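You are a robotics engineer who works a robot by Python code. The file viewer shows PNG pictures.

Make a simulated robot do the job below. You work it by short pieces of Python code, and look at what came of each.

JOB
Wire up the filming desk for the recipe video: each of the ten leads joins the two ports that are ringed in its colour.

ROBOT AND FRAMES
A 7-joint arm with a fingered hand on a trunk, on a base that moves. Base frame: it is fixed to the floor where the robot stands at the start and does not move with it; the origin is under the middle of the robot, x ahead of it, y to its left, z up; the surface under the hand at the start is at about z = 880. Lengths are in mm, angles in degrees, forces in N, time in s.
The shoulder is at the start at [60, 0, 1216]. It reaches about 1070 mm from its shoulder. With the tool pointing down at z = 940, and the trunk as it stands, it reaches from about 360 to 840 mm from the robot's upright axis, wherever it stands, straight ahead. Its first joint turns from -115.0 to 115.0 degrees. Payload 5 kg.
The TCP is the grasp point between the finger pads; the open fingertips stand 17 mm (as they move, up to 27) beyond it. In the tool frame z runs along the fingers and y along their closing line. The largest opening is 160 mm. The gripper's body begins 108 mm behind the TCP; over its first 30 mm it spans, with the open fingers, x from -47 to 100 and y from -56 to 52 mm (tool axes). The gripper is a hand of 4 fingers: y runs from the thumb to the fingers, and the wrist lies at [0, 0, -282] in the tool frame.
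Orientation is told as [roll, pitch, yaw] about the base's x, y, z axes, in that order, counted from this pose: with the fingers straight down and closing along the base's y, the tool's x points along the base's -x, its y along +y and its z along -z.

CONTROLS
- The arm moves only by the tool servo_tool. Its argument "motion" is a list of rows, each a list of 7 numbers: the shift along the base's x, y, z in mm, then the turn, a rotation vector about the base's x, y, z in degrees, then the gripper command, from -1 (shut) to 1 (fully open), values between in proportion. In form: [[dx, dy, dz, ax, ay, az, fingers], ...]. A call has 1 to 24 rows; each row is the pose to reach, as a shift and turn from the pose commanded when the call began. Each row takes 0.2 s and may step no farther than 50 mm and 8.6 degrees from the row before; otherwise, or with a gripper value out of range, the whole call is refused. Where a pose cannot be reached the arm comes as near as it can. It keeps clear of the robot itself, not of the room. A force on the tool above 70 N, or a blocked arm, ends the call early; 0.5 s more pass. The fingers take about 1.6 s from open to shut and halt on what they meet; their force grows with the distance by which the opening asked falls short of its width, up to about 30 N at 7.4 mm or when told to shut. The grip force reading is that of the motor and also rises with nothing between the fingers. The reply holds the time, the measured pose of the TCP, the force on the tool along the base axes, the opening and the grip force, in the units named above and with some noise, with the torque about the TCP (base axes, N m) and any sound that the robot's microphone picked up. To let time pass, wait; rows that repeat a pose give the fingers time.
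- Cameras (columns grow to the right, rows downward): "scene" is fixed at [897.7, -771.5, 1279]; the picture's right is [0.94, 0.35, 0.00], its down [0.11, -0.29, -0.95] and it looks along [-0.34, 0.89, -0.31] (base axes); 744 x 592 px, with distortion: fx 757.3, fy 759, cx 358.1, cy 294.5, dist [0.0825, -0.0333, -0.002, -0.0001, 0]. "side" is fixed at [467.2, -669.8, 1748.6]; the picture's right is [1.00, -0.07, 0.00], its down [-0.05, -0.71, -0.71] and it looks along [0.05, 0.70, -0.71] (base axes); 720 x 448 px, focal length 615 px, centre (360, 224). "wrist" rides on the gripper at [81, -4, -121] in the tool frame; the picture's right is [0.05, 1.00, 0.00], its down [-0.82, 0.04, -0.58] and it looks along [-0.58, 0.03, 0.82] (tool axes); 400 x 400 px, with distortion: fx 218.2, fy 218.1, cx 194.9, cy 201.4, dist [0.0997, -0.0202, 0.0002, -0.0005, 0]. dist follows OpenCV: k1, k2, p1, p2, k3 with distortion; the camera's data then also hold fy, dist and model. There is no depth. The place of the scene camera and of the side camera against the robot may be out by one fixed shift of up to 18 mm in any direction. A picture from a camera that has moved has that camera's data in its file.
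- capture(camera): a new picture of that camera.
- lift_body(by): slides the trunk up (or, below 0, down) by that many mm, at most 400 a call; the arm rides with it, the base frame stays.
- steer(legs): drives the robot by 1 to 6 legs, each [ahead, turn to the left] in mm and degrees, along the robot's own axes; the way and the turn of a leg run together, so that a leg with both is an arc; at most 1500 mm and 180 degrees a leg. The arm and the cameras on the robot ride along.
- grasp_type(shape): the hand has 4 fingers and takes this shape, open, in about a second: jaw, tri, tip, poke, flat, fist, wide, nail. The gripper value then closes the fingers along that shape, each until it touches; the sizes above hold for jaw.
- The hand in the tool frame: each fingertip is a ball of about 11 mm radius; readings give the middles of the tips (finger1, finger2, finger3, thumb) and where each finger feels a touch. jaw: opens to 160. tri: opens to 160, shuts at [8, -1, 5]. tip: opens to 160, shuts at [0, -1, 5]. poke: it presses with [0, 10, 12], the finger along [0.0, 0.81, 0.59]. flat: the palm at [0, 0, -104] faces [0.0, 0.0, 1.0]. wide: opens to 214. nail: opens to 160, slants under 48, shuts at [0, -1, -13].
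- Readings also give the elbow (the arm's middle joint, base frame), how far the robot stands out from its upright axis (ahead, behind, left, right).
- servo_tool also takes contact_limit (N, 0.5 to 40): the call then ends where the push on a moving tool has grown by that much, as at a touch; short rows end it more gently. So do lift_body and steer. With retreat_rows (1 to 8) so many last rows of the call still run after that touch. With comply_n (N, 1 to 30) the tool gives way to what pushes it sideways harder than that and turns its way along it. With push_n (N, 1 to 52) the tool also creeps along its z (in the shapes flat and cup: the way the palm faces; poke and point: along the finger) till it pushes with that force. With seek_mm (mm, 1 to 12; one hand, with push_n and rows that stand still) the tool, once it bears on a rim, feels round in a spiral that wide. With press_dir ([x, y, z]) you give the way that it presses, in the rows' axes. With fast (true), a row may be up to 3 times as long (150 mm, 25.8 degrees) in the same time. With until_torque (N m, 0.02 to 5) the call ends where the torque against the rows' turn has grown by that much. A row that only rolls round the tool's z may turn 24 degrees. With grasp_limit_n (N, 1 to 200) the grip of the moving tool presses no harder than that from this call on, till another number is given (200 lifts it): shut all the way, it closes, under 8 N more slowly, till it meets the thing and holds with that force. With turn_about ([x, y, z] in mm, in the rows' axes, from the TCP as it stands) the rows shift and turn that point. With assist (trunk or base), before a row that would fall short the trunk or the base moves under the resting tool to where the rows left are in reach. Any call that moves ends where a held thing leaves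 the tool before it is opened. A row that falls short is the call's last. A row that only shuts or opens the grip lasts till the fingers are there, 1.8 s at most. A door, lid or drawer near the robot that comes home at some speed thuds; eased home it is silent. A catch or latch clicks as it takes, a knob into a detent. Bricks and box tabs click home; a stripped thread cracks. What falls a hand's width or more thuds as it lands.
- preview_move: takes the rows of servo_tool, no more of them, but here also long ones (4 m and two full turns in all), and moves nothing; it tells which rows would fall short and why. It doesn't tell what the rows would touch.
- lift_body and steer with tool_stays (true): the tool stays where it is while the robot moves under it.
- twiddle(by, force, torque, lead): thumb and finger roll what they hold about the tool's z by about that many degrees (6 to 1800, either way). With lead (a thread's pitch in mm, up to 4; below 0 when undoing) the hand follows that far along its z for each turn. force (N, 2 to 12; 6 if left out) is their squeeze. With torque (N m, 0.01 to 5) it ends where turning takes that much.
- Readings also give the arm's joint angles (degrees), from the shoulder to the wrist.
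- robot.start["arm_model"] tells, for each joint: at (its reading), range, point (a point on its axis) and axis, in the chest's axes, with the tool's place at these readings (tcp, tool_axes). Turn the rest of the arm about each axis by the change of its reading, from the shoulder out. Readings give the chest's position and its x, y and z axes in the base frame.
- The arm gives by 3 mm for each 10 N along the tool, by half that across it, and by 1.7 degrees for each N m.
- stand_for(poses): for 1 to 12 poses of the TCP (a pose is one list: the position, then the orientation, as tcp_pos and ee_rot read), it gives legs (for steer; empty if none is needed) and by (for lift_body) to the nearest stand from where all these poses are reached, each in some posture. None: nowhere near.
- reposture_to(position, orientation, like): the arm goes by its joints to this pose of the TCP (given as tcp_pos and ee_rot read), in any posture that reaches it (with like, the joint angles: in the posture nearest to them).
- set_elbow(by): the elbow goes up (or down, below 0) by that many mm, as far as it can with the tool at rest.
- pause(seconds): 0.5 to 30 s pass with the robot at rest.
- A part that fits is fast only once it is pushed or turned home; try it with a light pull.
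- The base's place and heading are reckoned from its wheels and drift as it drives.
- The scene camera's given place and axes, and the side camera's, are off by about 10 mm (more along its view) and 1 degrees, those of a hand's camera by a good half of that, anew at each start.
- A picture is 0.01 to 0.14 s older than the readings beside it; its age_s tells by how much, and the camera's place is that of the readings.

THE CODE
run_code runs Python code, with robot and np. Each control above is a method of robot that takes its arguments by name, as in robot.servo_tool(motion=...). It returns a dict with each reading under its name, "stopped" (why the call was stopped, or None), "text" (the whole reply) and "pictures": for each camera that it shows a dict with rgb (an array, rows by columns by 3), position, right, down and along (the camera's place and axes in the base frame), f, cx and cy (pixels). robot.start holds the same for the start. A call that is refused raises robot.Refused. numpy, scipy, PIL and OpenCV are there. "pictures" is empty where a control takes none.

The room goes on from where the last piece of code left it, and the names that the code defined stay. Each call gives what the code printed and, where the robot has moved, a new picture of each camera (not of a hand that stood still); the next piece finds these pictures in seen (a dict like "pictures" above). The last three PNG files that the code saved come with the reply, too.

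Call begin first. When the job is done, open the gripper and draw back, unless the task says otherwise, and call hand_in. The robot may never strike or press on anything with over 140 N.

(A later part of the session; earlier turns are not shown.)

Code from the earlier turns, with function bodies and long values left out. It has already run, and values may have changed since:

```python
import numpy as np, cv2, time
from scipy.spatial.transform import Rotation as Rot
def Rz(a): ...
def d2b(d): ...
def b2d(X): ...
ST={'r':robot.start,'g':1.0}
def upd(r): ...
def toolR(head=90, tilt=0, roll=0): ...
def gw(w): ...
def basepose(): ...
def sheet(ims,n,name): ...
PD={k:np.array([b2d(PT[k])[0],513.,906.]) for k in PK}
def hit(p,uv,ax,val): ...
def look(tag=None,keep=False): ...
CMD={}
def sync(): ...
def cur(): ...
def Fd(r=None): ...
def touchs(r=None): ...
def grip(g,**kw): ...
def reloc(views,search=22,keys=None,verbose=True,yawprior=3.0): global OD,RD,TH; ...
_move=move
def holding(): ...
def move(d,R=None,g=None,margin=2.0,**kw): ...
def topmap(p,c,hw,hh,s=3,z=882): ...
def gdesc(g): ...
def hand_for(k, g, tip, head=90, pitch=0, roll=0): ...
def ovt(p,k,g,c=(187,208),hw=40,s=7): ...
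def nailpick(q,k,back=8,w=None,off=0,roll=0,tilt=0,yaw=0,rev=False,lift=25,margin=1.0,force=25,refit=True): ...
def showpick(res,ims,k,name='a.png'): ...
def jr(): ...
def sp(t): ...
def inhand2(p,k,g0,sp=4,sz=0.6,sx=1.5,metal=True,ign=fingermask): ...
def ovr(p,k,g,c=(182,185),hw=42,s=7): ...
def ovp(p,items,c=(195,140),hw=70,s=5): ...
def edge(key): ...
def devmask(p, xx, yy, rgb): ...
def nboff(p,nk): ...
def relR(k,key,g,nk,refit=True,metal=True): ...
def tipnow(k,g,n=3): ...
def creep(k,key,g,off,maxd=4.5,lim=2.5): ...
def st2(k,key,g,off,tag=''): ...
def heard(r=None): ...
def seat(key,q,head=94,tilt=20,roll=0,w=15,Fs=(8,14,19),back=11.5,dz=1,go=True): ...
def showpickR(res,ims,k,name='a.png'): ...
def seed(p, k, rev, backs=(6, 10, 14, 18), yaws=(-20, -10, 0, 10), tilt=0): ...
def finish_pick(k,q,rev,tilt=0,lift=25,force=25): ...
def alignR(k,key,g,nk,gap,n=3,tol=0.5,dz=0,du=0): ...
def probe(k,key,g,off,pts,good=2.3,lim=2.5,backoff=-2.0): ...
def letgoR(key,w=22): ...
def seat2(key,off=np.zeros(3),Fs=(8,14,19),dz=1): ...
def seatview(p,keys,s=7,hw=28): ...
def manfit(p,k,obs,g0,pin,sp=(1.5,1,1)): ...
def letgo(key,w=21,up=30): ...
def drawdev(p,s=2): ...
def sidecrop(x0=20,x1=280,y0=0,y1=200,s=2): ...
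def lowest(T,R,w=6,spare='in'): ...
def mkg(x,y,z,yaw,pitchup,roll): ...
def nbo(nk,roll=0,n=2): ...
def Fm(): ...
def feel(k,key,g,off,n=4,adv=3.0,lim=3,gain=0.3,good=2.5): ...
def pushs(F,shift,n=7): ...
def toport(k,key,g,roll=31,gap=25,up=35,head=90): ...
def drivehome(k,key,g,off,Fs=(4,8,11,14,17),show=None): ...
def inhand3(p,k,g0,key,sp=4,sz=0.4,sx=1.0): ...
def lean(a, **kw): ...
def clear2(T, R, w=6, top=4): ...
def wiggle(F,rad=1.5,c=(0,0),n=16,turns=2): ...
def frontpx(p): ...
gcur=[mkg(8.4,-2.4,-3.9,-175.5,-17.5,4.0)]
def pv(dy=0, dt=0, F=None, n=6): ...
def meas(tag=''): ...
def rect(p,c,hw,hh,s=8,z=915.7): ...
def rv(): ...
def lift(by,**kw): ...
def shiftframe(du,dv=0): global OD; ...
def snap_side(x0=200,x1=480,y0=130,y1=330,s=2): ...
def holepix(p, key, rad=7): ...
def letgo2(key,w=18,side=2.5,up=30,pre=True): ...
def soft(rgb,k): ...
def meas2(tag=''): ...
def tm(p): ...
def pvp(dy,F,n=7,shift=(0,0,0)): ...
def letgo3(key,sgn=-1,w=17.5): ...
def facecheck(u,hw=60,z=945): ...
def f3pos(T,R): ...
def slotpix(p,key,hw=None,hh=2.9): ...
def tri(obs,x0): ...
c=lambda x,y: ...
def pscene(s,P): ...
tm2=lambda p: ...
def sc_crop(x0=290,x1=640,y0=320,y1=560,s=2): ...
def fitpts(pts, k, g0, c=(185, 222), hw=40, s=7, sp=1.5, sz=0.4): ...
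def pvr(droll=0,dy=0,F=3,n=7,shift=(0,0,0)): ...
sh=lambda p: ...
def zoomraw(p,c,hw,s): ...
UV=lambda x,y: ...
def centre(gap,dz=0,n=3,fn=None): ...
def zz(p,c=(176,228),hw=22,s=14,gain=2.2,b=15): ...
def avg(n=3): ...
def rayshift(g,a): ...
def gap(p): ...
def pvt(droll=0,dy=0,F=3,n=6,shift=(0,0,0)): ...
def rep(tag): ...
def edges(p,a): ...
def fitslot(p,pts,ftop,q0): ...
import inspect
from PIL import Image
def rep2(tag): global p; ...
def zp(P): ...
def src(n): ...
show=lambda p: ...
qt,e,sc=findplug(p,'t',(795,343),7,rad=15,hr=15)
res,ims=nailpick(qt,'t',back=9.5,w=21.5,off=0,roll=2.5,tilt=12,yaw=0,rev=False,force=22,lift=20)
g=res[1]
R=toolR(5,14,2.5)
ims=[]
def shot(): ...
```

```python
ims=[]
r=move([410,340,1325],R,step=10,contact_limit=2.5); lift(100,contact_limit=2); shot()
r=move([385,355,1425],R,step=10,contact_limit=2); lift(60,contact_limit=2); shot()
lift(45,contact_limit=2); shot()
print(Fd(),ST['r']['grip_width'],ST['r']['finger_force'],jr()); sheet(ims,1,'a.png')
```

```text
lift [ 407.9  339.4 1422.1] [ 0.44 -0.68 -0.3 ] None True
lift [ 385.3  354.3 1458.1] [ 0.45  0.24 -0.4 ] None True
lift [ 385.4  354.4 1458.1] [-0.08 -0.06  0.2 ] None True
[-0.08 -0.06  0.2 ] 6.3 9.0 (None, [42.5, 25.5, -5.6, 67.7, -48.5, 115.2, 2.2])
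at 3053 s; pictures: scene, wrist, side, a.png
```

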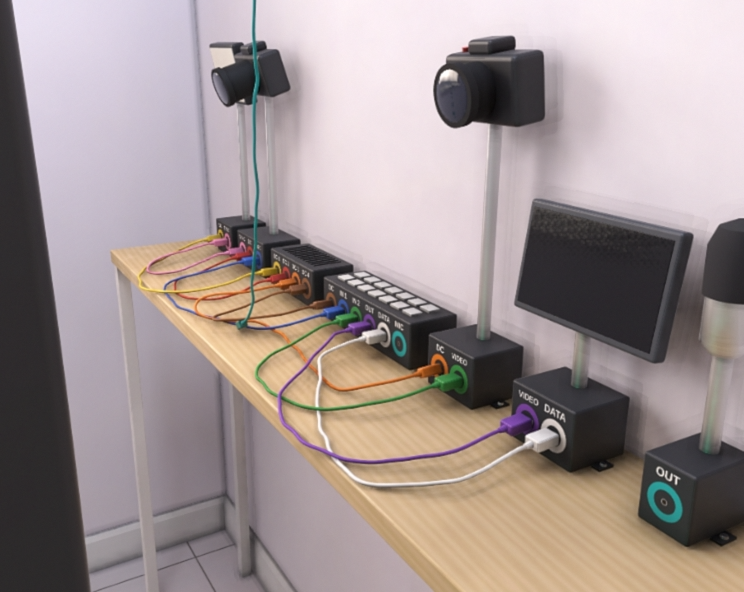

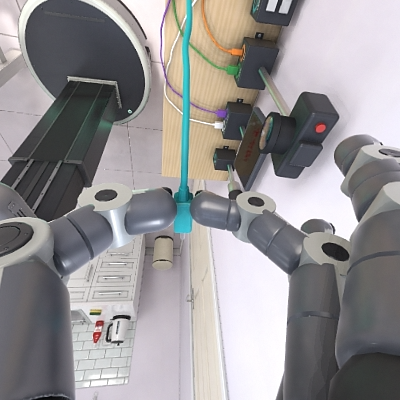

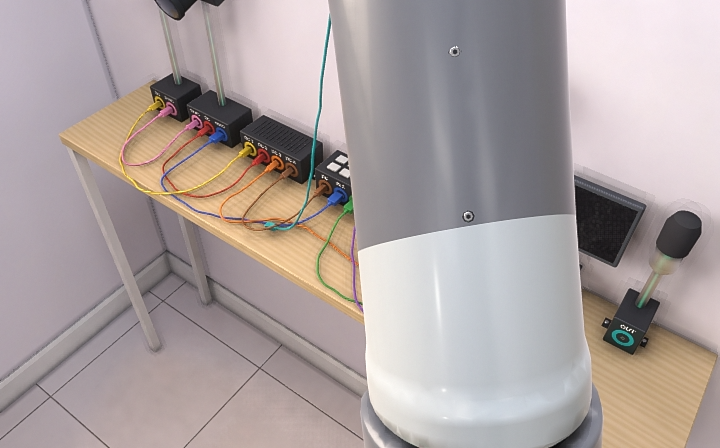

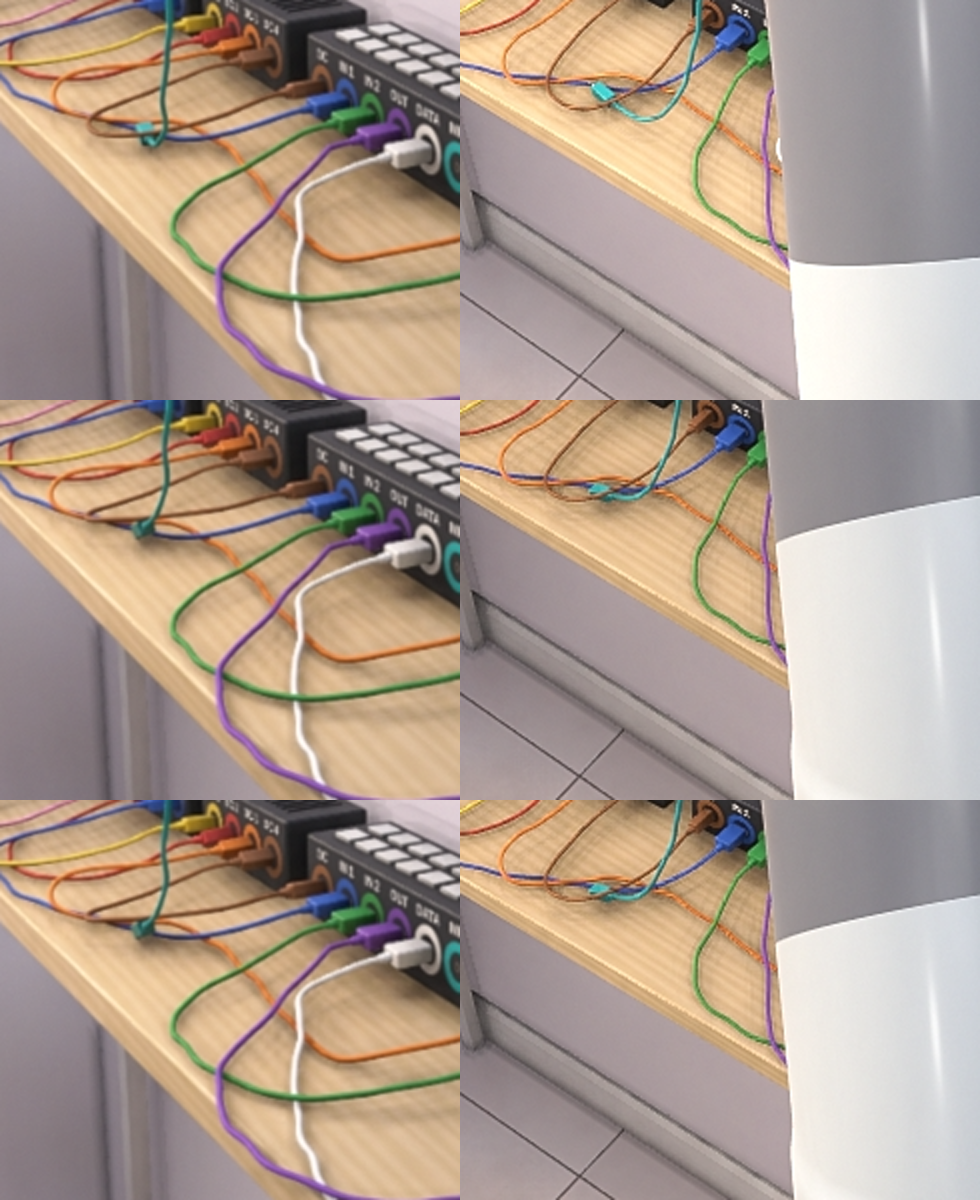

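```python
print([j['range'] for j in robot.start['arm_model']['joints']] if 'joints' in robot.start['arm_model'] else robot.start['arm_model'])
def prev(d,R):
    s=d2b(np.array(d,float))-d2b(cur()); rv=Rot.from_matrix(R@CMD['R'].T).as_rotvec(degrees=True)
    r=robot.preview_move(motion=[list(map(float,s))+list(map(float,rv))+[-1]]); return r['text'][:400]
for d,R_ in (([385,360,1580],R),([385,380,1580],toolR(60,20,0)),([385,400,1580],toolR(100,25,0)),([700,400,1580],toolR(100,25,0))): print(d,prev(d,R_))
```

```text
{'at': [-14.05, 13.07, 1.85, 106.66, -20.07, 70.87, -93.49], 'range': [[-112.0, 112.0], [-18.0, 155.0], [-147.0, 147.0], [2.0, 147.0], [-164.0, 164.0], [-164.0, 164.0], [-172.0, 172.0]], 'point': [[60.0, -0.1, -99.9], [59.9, -0.1, 0.1], [85.4, 6.2, 113.1], [181.8, 31.7, 368.0], [305.7, 67.1, 340.0], [528.8, 131.5, 207.4], [528.8, 131.5, 137.4]], 'axis': [[0.0, 0.0001, -1.0], [-0.2428, 0.9701, 0.0001], [0.2193, 0.0548, 0.9741], [-0.2733, 0.9619, 0.0074], [0.8344, 0.2408, -0.4958], [0.0528, 0.8644, -0.5], [0.0001, 0.0001, -1.0]], 'slides': [False, False, False, False, False, False, False], 'tcp': [528.8, 131.5, -74.3], 'tool_axes': [[-1.0, 0.0001, -0.0001], [0.0001, 1.0, 0.0001], [0.0001, 0.0001, -1.0]]}
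[385, 360, 1580] every row is in reach
fingertips at the last pose, as now bent (base frame): [[555.0, 69.0, 1572.0], [528.0, -14.0, 1592.0], [603.0, 35.0, 1587.0], [510.0, -38.0, 1593.0]]
[385, 380, 1580] every row is in reach
fingertips at the last pose, as now bent (base frame): [[480.0, 70.0, 1565.0], [529.0, 1.0, 1591.0], [532.0, 90.0, 1586.0], [538.0, -28.0, 1593.0]]
[385, 400, 1580] every row is in reach
fingertips at the last pose, as now bent (base frame): [[456.0, 32.0, 1563.0], [536.0, 8.0, 1591.0], [482.0, 79.0, 1589.0], [562.0, -8.0, 1593.0]]
[700, 400, 1580] every row is in reach
fingertips at the last pose, as now bent (base frame): [[697.0, -170.0, 1563.0], [778.0, -194.0, 1591.0], [724.0, -123.0, 1589.0], [804.0, -210.0, 1593.0]]
at 3053 s; pictures: scene, wrist, side
```

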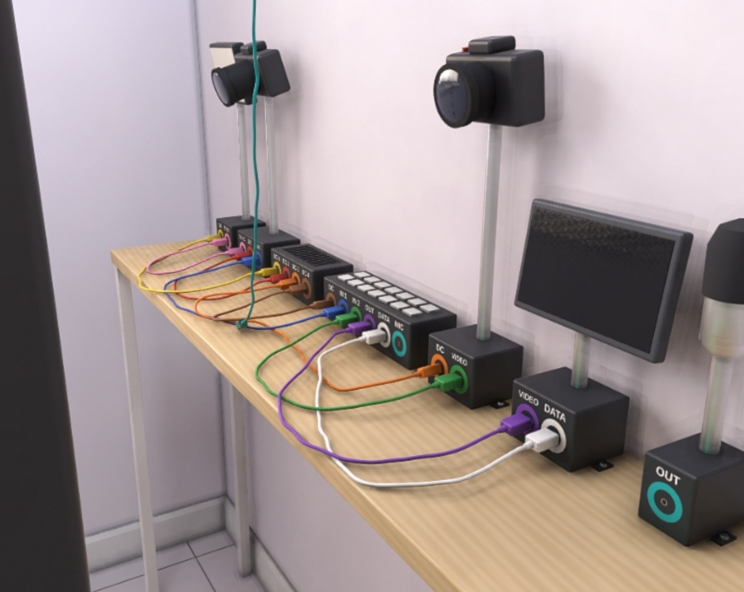

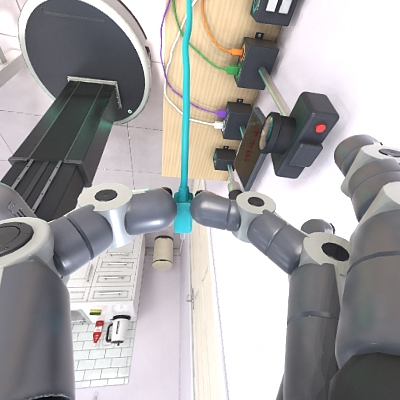

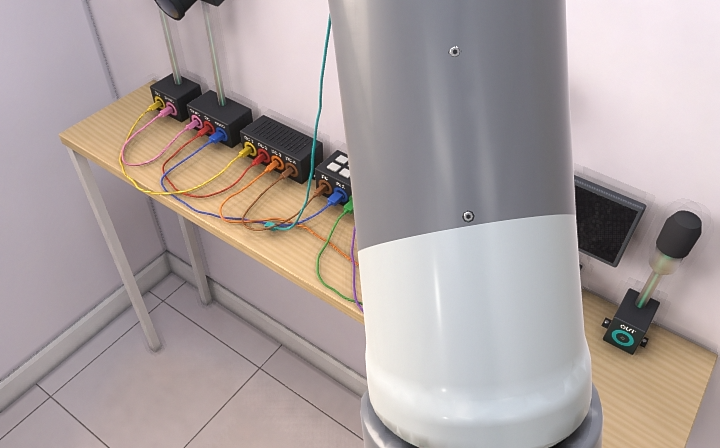

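```python
ims=[]
def shot(): ims.append(np.hstack([sc_crop(190,330,250,360,3)[:330],sidecrop(220,360,150,260,3)]))
for d in ([365,360,1495],[345,365,1530],[335,370,1565],[335,375,1600]):
    r=move(d,R,step=8,contact_limit=2); print(d,Fm(),ST['r']['grip_width'],ST['r']['finger_force'],r['stopped']); shot()
    if r['stopped'] or not holding(): break
sheet(ims,2,'a.png'); print(jr())
```

```text
[365, 360, 1495] [ 0.26 -0.31 -0.6 ] 6.3 9.4 None
[345, 365, 1530] [ 0.4  -0.32 -0.4 ] 6.1 8.8 None
SHORT 15.8 0.6
[335, 370, 1565] [-0.82  0.36  0.6 ] 6.1 8.4 None
SHORT 43.3 1.3
[335, 375, 1600] [-0.41  0.18 -0.9 ] 6.1 9.3 None
(None, [40.0, 41.9, -16.8, 25.9, -76.8, 165.0, -40.6])
at 3063 s; pictures: scene, wrist, side, a.png
```

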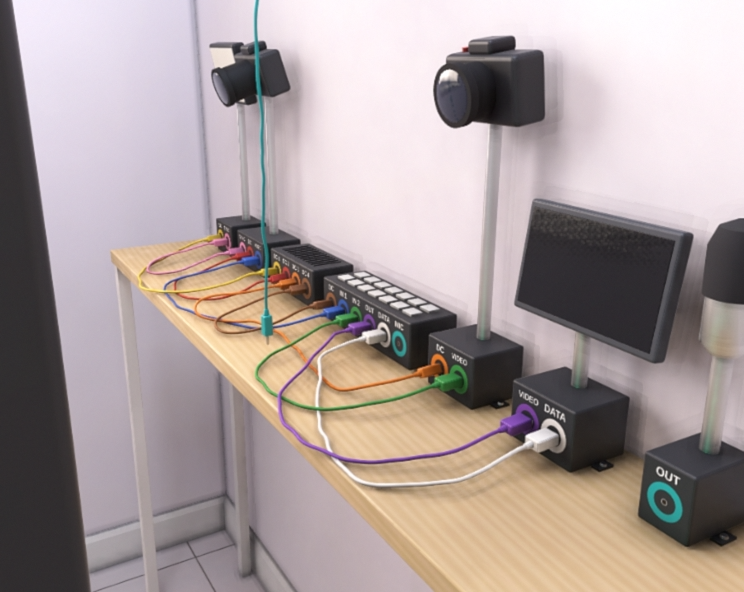

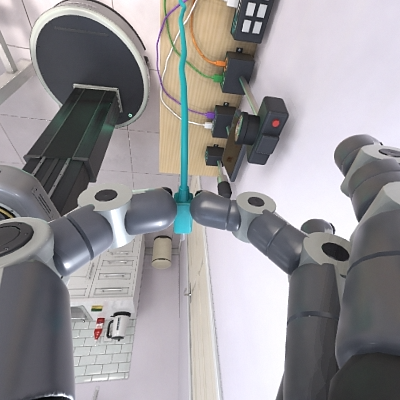

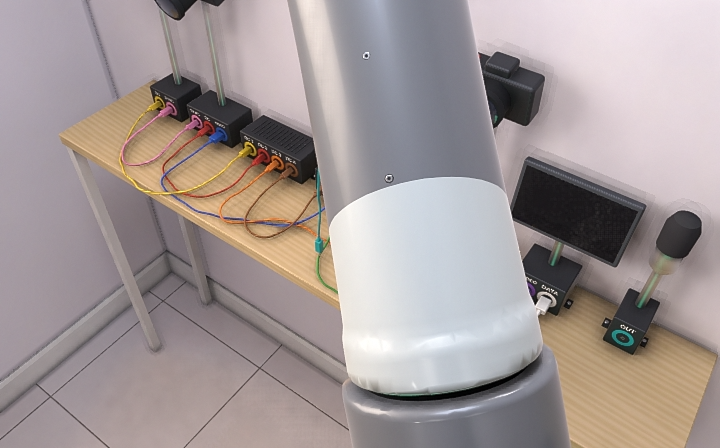

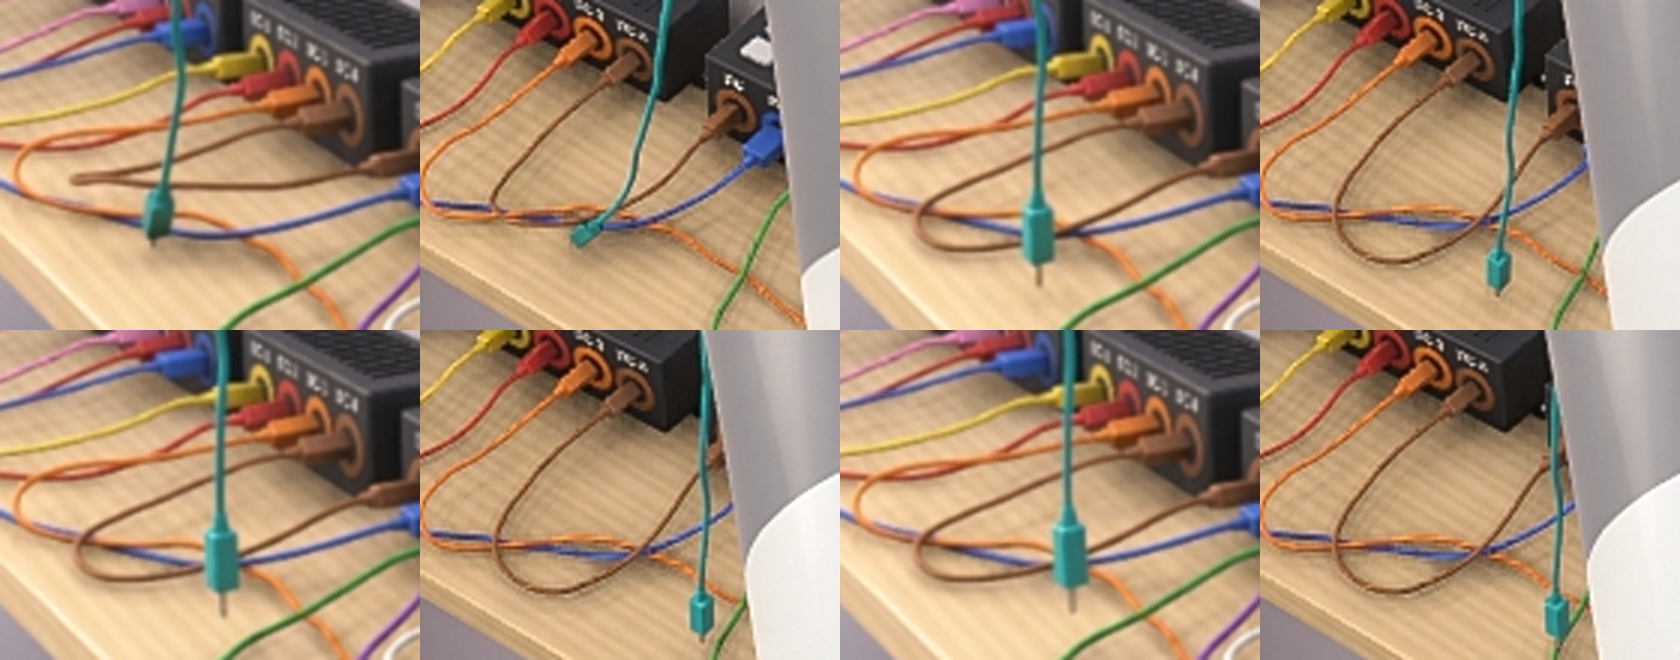

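```python
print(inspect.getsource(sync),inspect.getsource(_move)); print(cur(),b2d(ST['r']['tcp_pos'])); sync(); print(cur())
ims=[]
for d,R_ in (([385,385,1560],toolR(25,20,2)),([440,410,1575],toolR(60,24,2)),([520,425,1580],toolR(100,24,2))):
    r=move(d,R_,step=8,astep=3); print(d,b2d(r['tcp_pos']).round(),Fd(),ST['r']['grip_width'],ST['r']['finger_force'],r['stopped'],jr())
    if r['stopped'] or not holding() or np.linalg.norm(b2d(r['tcp_pos'])-d)>8: break
```

```text
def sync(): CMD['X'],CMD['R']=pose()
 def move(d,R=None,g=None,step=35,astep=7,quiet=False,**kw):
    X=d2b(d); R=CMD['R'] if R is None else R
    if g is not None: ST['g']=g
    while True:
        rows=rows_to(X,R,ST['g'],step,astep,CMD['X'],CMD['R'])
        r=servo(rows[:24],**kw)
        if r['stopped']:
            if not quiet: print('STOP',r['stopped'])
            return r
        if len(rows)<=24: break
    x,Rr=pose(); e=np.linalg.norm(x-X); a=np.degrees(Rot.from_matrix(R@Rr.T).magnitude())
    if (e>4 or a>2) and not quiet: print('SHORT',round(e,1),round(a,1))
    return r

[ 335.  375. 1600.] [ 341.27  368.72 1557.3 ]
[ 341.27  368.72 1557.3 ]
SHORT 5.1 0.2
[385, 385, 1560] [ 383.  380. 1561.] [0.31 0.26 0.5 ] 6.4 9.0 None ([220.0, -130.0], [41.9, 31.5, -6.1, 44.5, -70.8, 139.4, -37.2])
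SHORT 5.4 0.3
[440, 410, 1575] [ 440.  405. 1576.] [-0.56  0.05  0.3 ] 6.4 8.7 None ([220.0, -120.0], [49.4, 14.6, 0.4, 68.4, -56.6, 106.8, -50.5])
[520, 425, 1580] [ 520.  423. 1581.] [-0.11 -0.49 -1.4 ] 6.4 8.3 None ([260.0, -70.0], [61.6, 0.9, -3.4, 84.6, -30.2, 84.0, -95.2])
at 3072 s; pictures: scene, wrist, side
```

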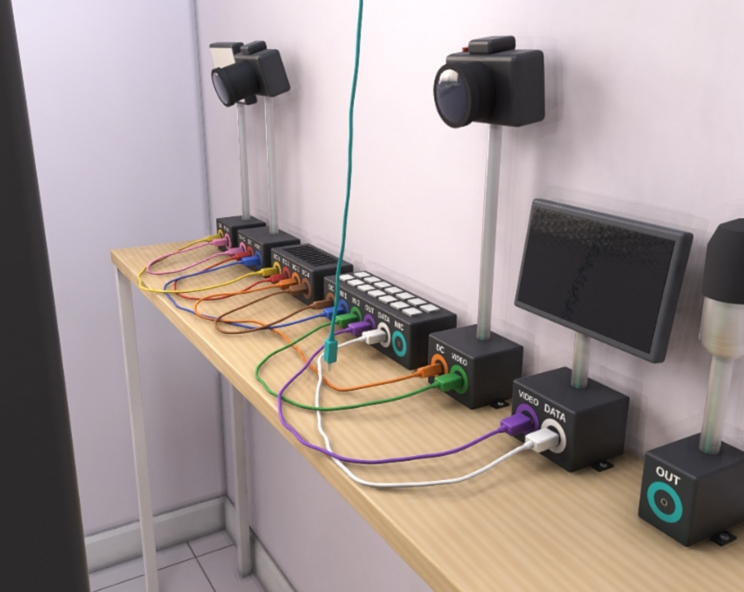

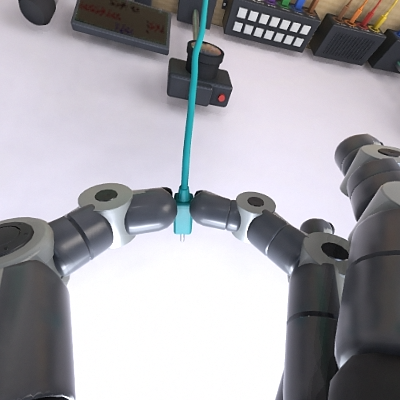

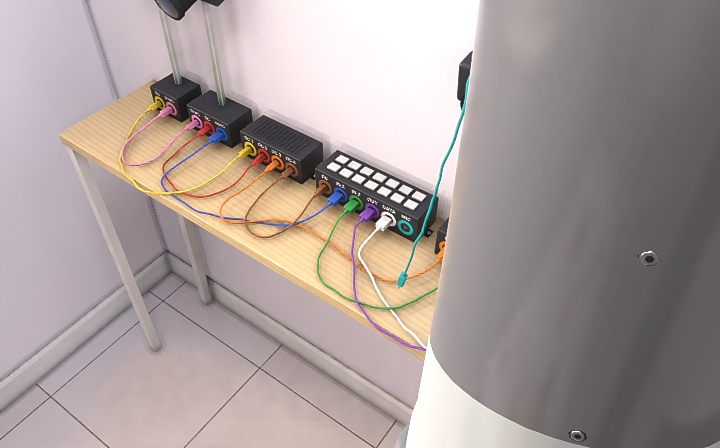

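```python
for d,R_ in (([700,428,1580],toolR(100,15,2)),([850,430,1572],toolR(100,5,2))):
    r=move(d,R_,step=8,astep=2); print(d,b2d(r['tcp_pos']).round(),Fd(),ST['r']['grip_width'],ST['r']['finger_force'],r['stopped'],jr())
    if r['stopped'] or not holding() or np.linalg.norm(b2d(r['tcp_pos'])-d)>8: break
upd(robot.pause(seconds=15)); p=look(); Image.fromarray(drawdev(p)).save('a.png')
```

```text
[700, 428, 1580] [ 701.  425. 1581.] [0.31 0.26 0.5 ] 6.0 9.3 None ([290.0, -40.0], [72.1, 0.7, -17.1, 82.6, -26.4, 98.5, -125.8])
[850, 430, 1572] [ 850.  428. 1574.] [ 0.1   0.35 -0.1 ] 6.0 9.3 None ([360.0, -20.0], [88.5, 10.7, -21.8, 71.1, -30.9, 116.7, -154.7])
at 3099 s; pictures: scene, wrist, side, a.png
```

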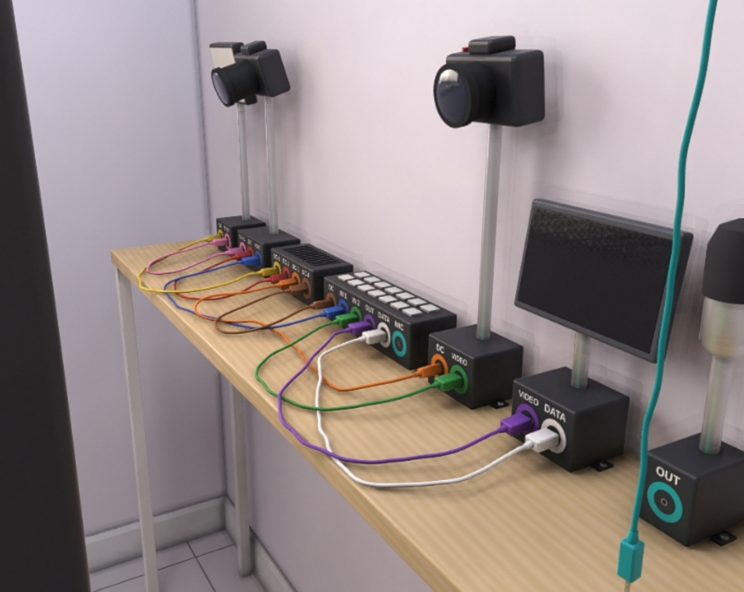

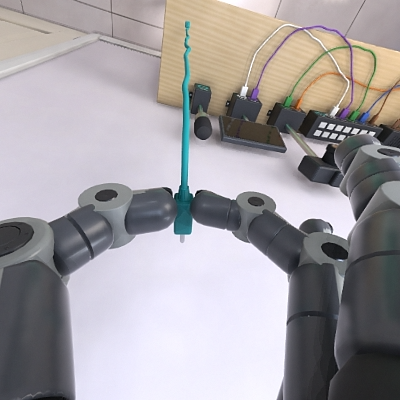

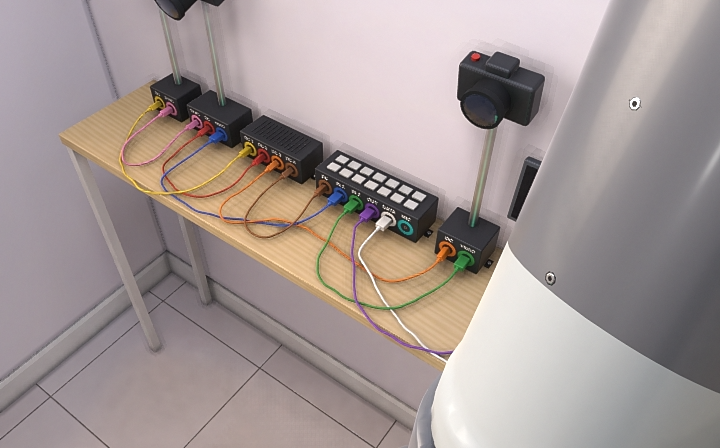

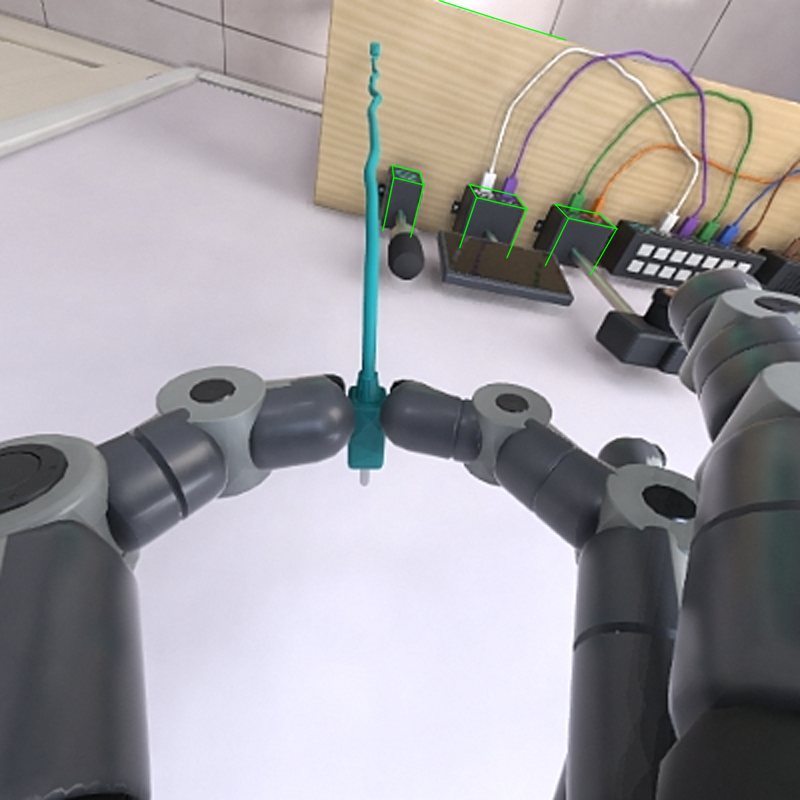

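```python
for z in (900,920,940): print(z,hit(p,np.array([187.3,24.3]),2,z))
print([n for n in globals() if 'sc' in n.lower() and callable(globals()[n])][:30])
sp=seen['scene']; 
def sray(sp,uv):
    K=np.array([[757.3,0,358.1],[0,759,294.5],[0,0,1]]); x=cv2.undistortPoints(np.array([[uv]],float),K,np.array([0.0825,-0.0333,-0.002,-0.0001,0]))[0,0]
    d=np.array(sp['right'])*x[0]+np.array(sp['down'])*x[1]+np.array(sp['along']); o=b2d(sp['position']); return o,b2d(np.array(sp['position'])+d)-o
o,d=sray(sp,(664,502)); print('tM seen',o+d*(513-o[1])/d[1])
o,d=sray(sp,(630,560)); print([ (o+d*(v-o[1])/d[1]).round() for v in (350,365,380)])
```

```text
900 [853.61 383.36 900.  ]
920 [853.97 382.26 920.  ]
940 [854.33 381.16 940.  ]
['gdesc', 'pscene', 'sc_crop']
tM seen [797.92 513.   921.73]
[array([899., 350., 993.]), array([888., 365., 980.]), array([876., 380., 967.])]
at 3099 s; pictures: none, as the robot has not moved
```

```python
R=toolR(100,10,2); ims=[]
def shot():
    a=robot.capture(camera='scene')['pictures']['scene']['rgb']; p=look(); ims.append(np.hstack([np.asarray(a)[192:592,244:744],np.asarray(p['rgb'])[::-1,::-1]]))
move([860,421,1545],R,step=5); upd(robot.pause(seconds=3)); move([855,421,1522],R,step=4)
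for d in ([810,421,1508],[760,421,1488],[660,421,1440]):
    r=move(d,R,step=7); print(d,b2d(r['tcp_pos']).round(),Fd(),ST['r']['grip_width'],r['stopped'])
    if d[0]<800: shot()
sheet(ims,1,'a.png')
```

```text
[810, 421, 1508] [ 811.  417. 1507.] [ 0.59  0.23 -0.2 ] 5.9 None
[760, 421, 1488] [ 758.  418. 1488.] [-1.23 -0.25 -0.9 ] 5.9 None
[660, 421, 1440] [ 659.  418. 1442.] [-0.14 -0.77 -0.4 ] 5.9 None
at 3114 s; pictures: scene, wrist, side, a.png
```

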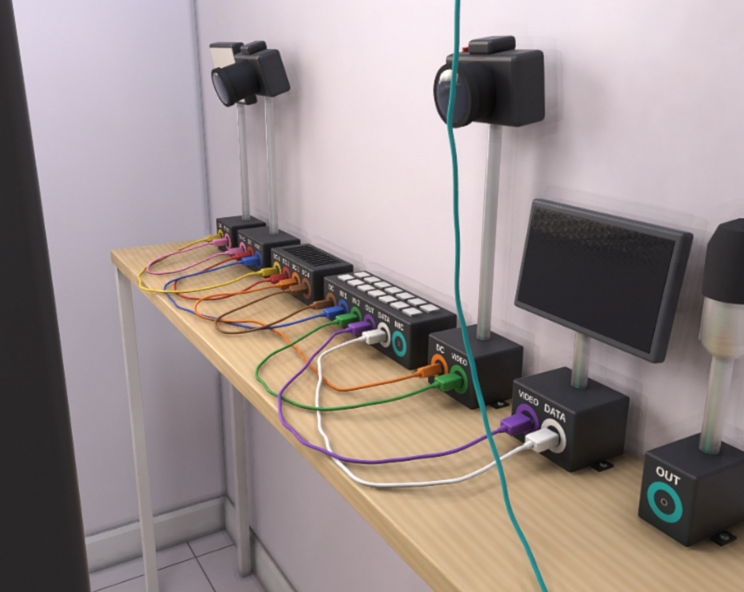

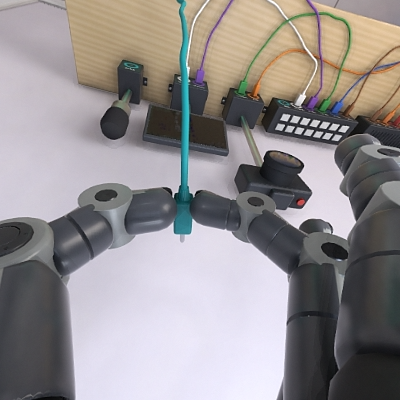

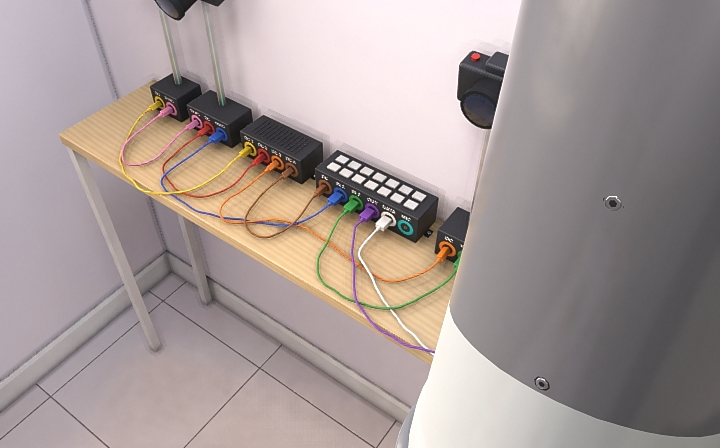

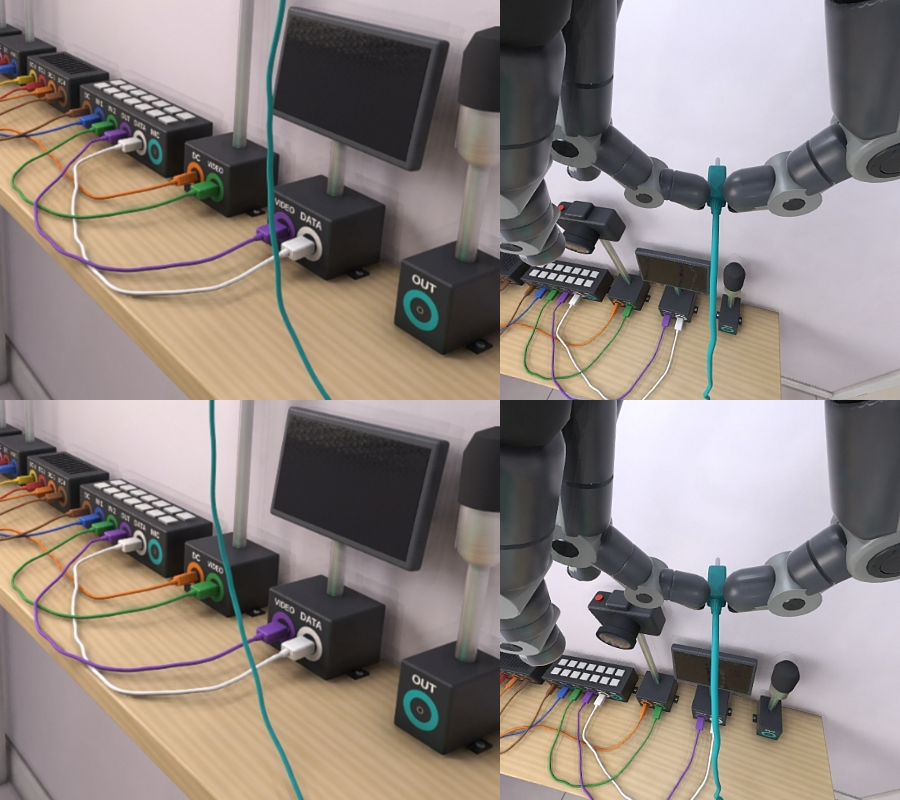

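```python
ims=[]; R=toolR(100,0,2)
r=move([580,425,1350],R,step=7,astep=2); print(b2d(r['tcp_pos']).round(),Fd(),ST['r']['grip_width'],r['stopped'])
r=move([580,425,1350],toolR(100,-10,2),step=7,astep=2); p=look(); Image.fromarray(np.array(topmap(p,(760,420),180,130,s=2.5))).save('a.png')
r=upd(robot.lift_body(by=-160,tool_stays=True)); sync(); print(cur(),r['stopped'],jr())
```

```text
[ 580.  423. 1350.] [ 0.26 -0.31  0.  ] 5.9 None
[ 580.09  423.55 1350.2 ] None (None, [71.4, 22.0, -6.1, 64.6, -41.2, 129.1, -129.7])
at 3122 s; pictures: scene, wrist, side, a.png
```

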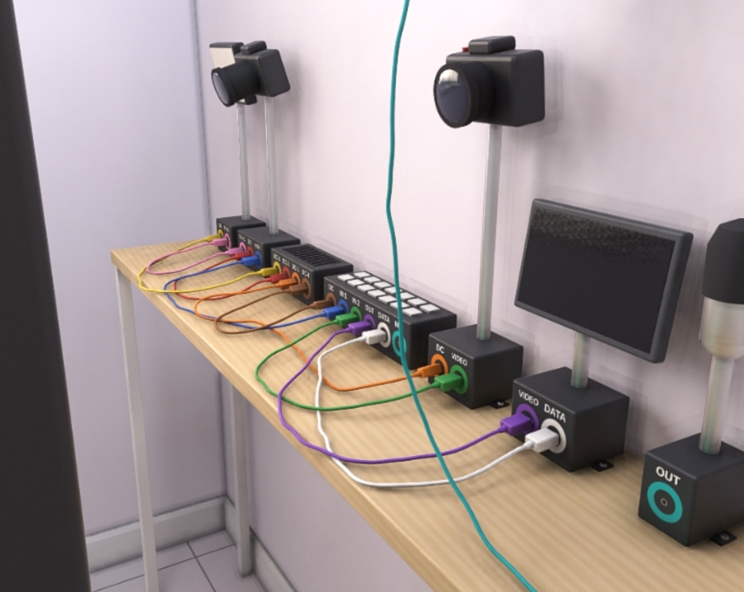

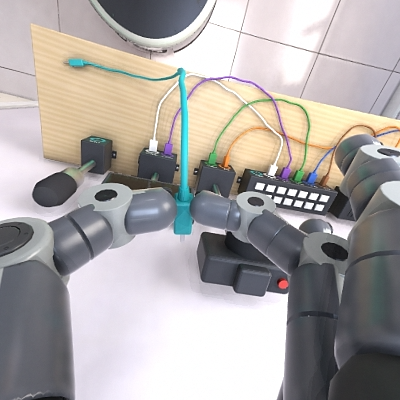

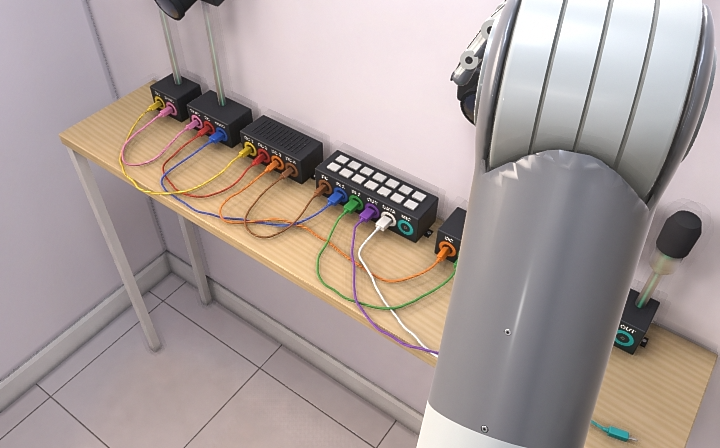

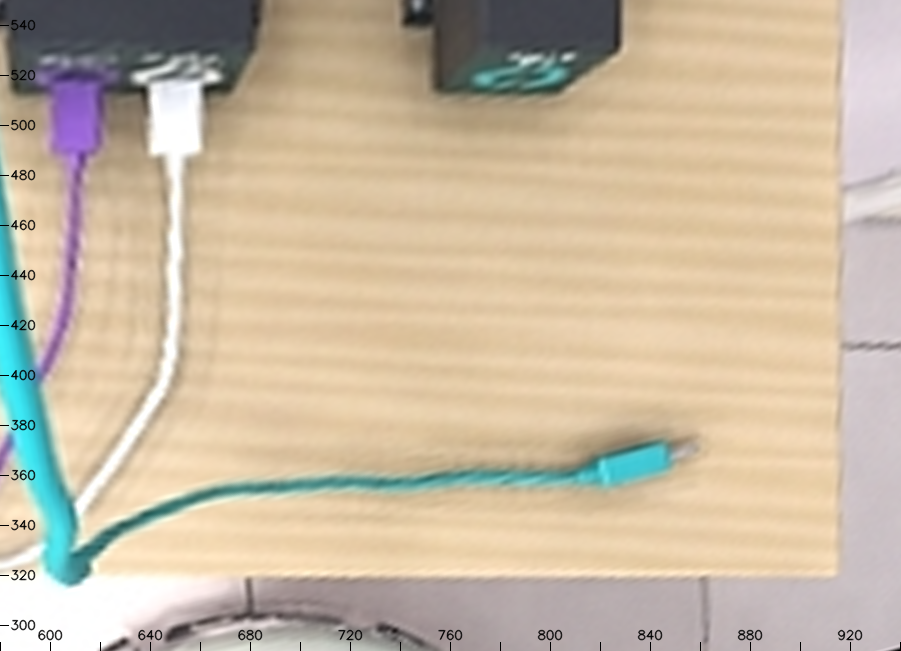

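```python
R=toolR(100,12,2); ims=[]
for d in ([495,425,1255],[410,430,1155]):
    r=move(d,R,step=7,astep=2); print(b2d(r['tcp_pos']).round(),Fd(),ST['r']['grip_width'],r['stopped'])
r=upd(robot.lift_body(by=-150,tool_stays=True)); sync(); print(cur(),r['stopped'],jr())
r=move([350,432,1050],R,step=7); print(b2d(r['tcp_pos']).round(),Fd(),ST['r']['grip_width'],r['stopped'],basepose(),ST['r'].get('chest'))
```

```text
[ 493.  425. 1256.] [-0.52 -0.31  0.3 ] 6.5 None
[ 409.  429. 1155.] [-0.59 -0.23 -0.4 ] 6.3 None
[ 408.75  428.64 1155.9 ] None (None, [55.8, 17.9, -2.1, 77.4, -27.7, 87.0, -89.4])
[ 352.  434. 1049.] [-0.38 -0.32  0.2 ] 6.3 None (np.float64(808.8207439884212), np.float64(-69.64593898686701), np.float64(183.0907220097481)) None
at 3137 s; pictures: scene, wrist, side
```

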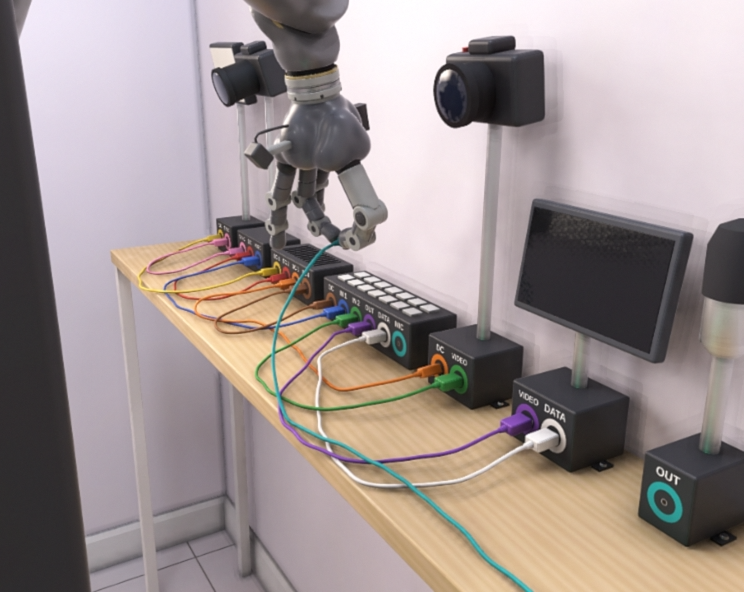

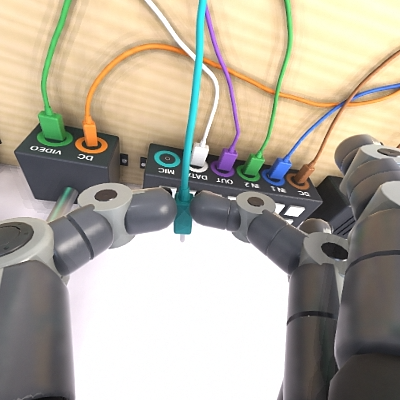

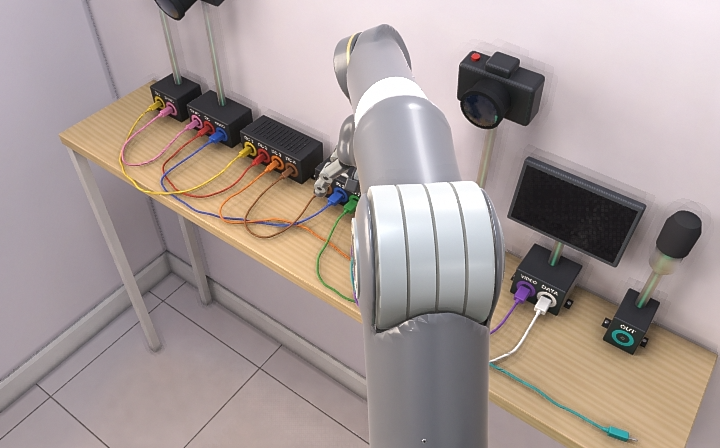

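```python
key='tS'; k='t'
move([355,440,975],toolR(95,14,5),step=7,astep=2); p=look(); reloc(p,search=10)
move([385,448,940],toolR(95,16,8),step=7,astep=2); p=avg(3)
g2,qq,e=inhand2(p,k,g,sp=4,sz=0.5,metal=False); print(gdesc(g2),e,ST['r']['grip_width'],ST['r']['finger_force'],touchs())
sheet([ovt(p,k,g2,c=(185,215),hw=35,s=10),zz(p,c=(185,215),hw=35,s=10,gain=1.5)],2,'a.png')
```

```text
reloc [ 1.2  -1.59 -0.05] ['nS', 'bS', 'oC', 'gC'] rms 0.37 base [808.17 -67.62 183.14]
SHORT 4.1 0.6
centre(tool) [-9.69 -1.77 -5.75] yaw -0.6 pitchup -10.5 roll -0.0 0.25844000134326156 6.1 9.5 [None, [0.2, 4.6, -12.1], None, [0.3, -8.4, -12.5]]
at 3142 s; pictures: scene, wrist, side, a.png
```

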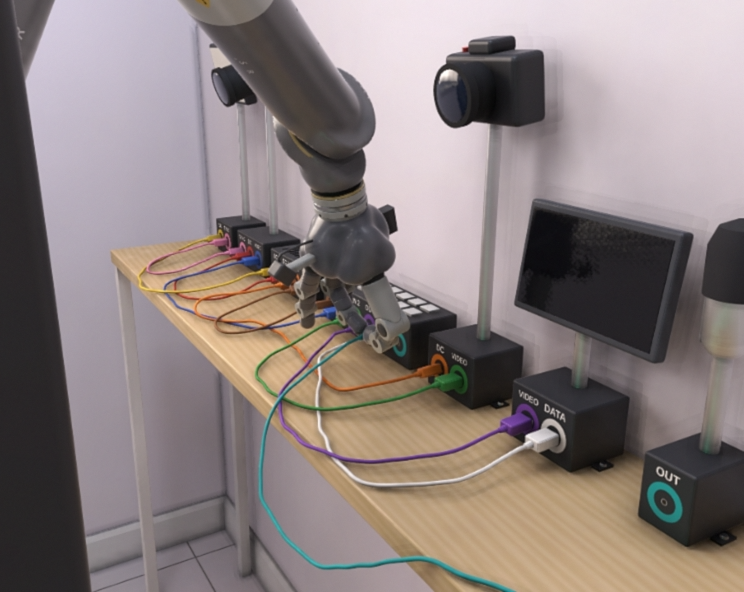

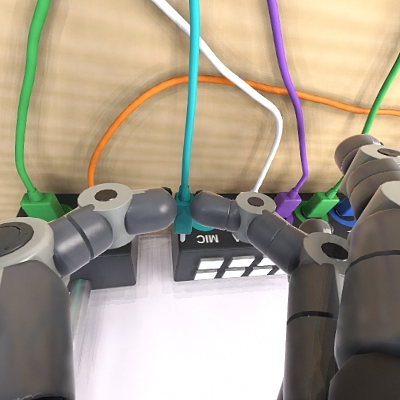

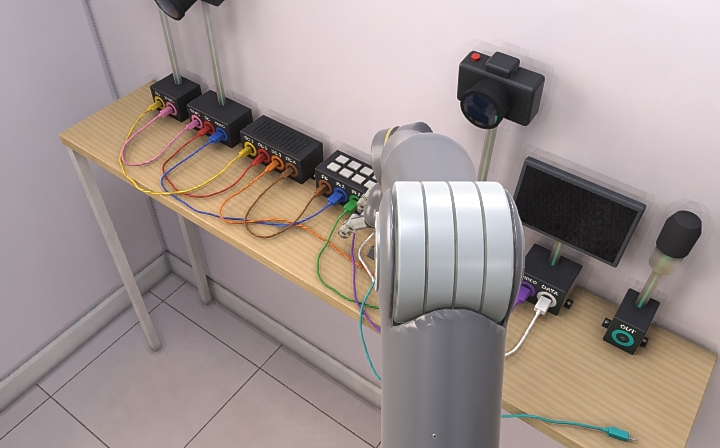

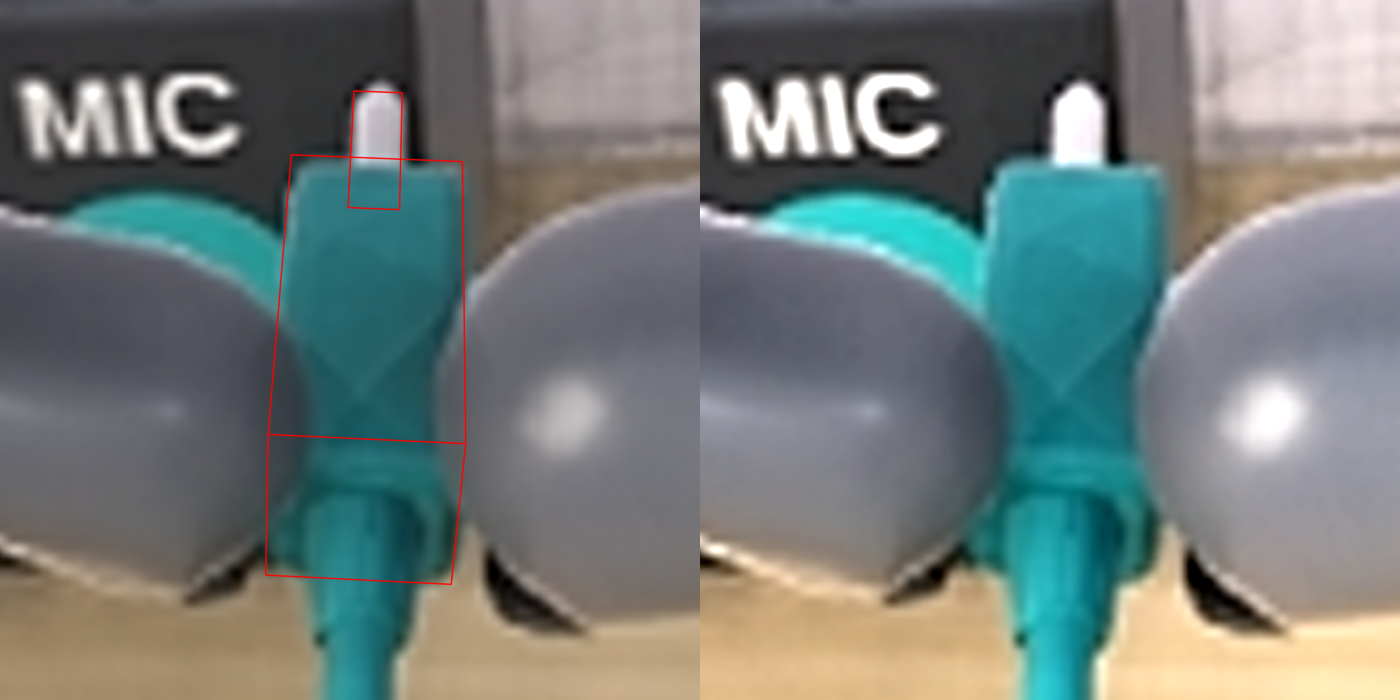

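```python
c_,hw_,s_=(185,215),35,10
L,W,H=13.8,5.7,5.9
pts=[([L,W-0.6,H],(300,168)),([L,-W+0.6,H],(458,167)),([L+14,0,0.8],(379,84)),([-L,0,H],(367,449)),([-L,W-0.3,-H],(270,570)),([-L,-W+0.3,-H],(450,581))]
for z0 in (-5.5,-4.3):
    g3,e=fitpts(pts,k,mkg(-9.7,-1.8,z0,-0.6,-11,0),c=c_,hw=hw_,s=s_,sp=5,sz=0.3); print(gdesc(g3),e)
g=g3; gcur[0]=g
def ginh(g,dy):
    # the plug turned about the pinch by dy (as seen from above) inside the hand
    pin=np.array([0,g[0][1],g[0][2]]); Rr=g[1]@Rz(dy)@g[1].T
    return (pin+Rr@(g[0]-pin),Rr@g[1])
for roll in (8,12,16):
    for hy,dep in ((6,2),(8,6),(11,12),(13,14)):
        gg=ginh(g,-hy); T,R=hand_for(k,gg,PD[key]+[0,dep,0],90,0,roll); print(roll,hy,dep,T.round(1),clear2(T,R,6,top=5))
```

```text
centre(tool) [-9.89 -1.91 -5.41] yaw -0.6 pitchup -8.8 roll -0.3 2.4904664511835035
centre(tool) [-10.82  -1.94  -4.24] yaw -0.6 pitchup -8.2 roll -0.3 2.294049818470209
8 6 2 [357.4 476.9 904.4] [(-4.3, 'f3', 'pluggS'), (3.6, 'f3', 'plugvS'), (4.1, 'finger', 'srwS'), (5.6, 'finger', 'plugwS'), (5.9, 'f3', 'srgS')]
8 8 6 [357.4 480.8 904.4] [(-4.9, 'f3', 'pluggS'), (3.2, 'finger', 'plugwS'), (3.2, 'finger', 'srwS'), (4.2, 'f3', 'plugvS'), (5.9, 'f3', 'srgS')]
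8 11 12 [357.4 486.7 904.4] [(-5.4, 'f3', 'pluggS'), (0.5, 'finger', 'plugwS'), (3.1, 'finger', 'srwS'), (4.2, 'wrist', 'lens2'), (4.9, 'f3', 'plugvS')]
8 13 14 [357.4 488.6 904.4] [(-5.7, 'f3', 'pluggS'), (-0.1, 'finger', 'plugwS'), (1.7, 'wrist', 'lens2'), (3.2, 'finger', 'srwS'), (4.7, 'f3', 'srgS')]
12 6 2 [357.1 476.9 904.6] [(0.8, 'f3', 'pluggS'), (5.5, 'f3', 'plugvS'), (6.2, 'finger', 'srwS'), (6.4, 'f3', 'switch'), (6.6, 'finger', 'plugwS')]
12 8 6 [357.1 480.8 904.6] [(0.6, 'f3', 'pluggS'), (4.1, 'wrist', 'lens2'), (4.4, 'finger', 'plugwS'), (5.4, 'finger', 'srwS'), (5.9, 'f3', 'switch')]
12 11 12 [357.  486.7 904.6] [(-2.0, 'wrist', 'lens2'), (0.3, 'f3', 'pluggS'), (2.1, 'finger', 'plugwS'), (5.1, 'f3', 'switch'), (5.3, 'finger', 'srwS')]
12 13 14 [357.  488.6 904.6] [(-4.3, 'wrist', 'lens2'), (0.2, 'f3', 'pluggS'), (1.7, 'finger', 'plugwS'), (4.0, 'thumb', 'cam2'), (5.4, 'finger', 'srwS')]
16 6 2 [356.7 476.9 904.8] [(6.4, 'f3', 'switch'), (7.3, 'f3', 'pluggS'), (7.6, 'wrist', 'lens2'), (7.7, 'finger', 'plugwS'), (8.3, 'finger', 'srwS')]
16 8 6 [356.7 480.8 904.8] [(4.0, 'wrist', 'lens2'), (5.7, 'finger', 'plugwS'), (5.9, 'f3', 'switch'), (7.2, 'f3', 'pluggS'), (7.6, 'finger', 'srwS')]
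16 11 12 [356.7 486.7 904.8] [(-1.5, 'wrist', 'lens2'), (3.6, 'finger', 'plugwS'), (5.1, 'f3', 'switch'), (7.2, 'f3', 'pluggS'), (7.5, 'finger', 'srwS')]
16 13 14 [356.7 488.6 904.8] [(-3.4, 'wrist', 'lens2'), (3.3, 'finger', 'plugwS'), (3.7, 'thumb', 'cam2'), (6.7, 'f3', 'switch'), (7.1, 'f3', 'pluggS')]
at 3142 s; pictures: none, as the robot has not moved
```

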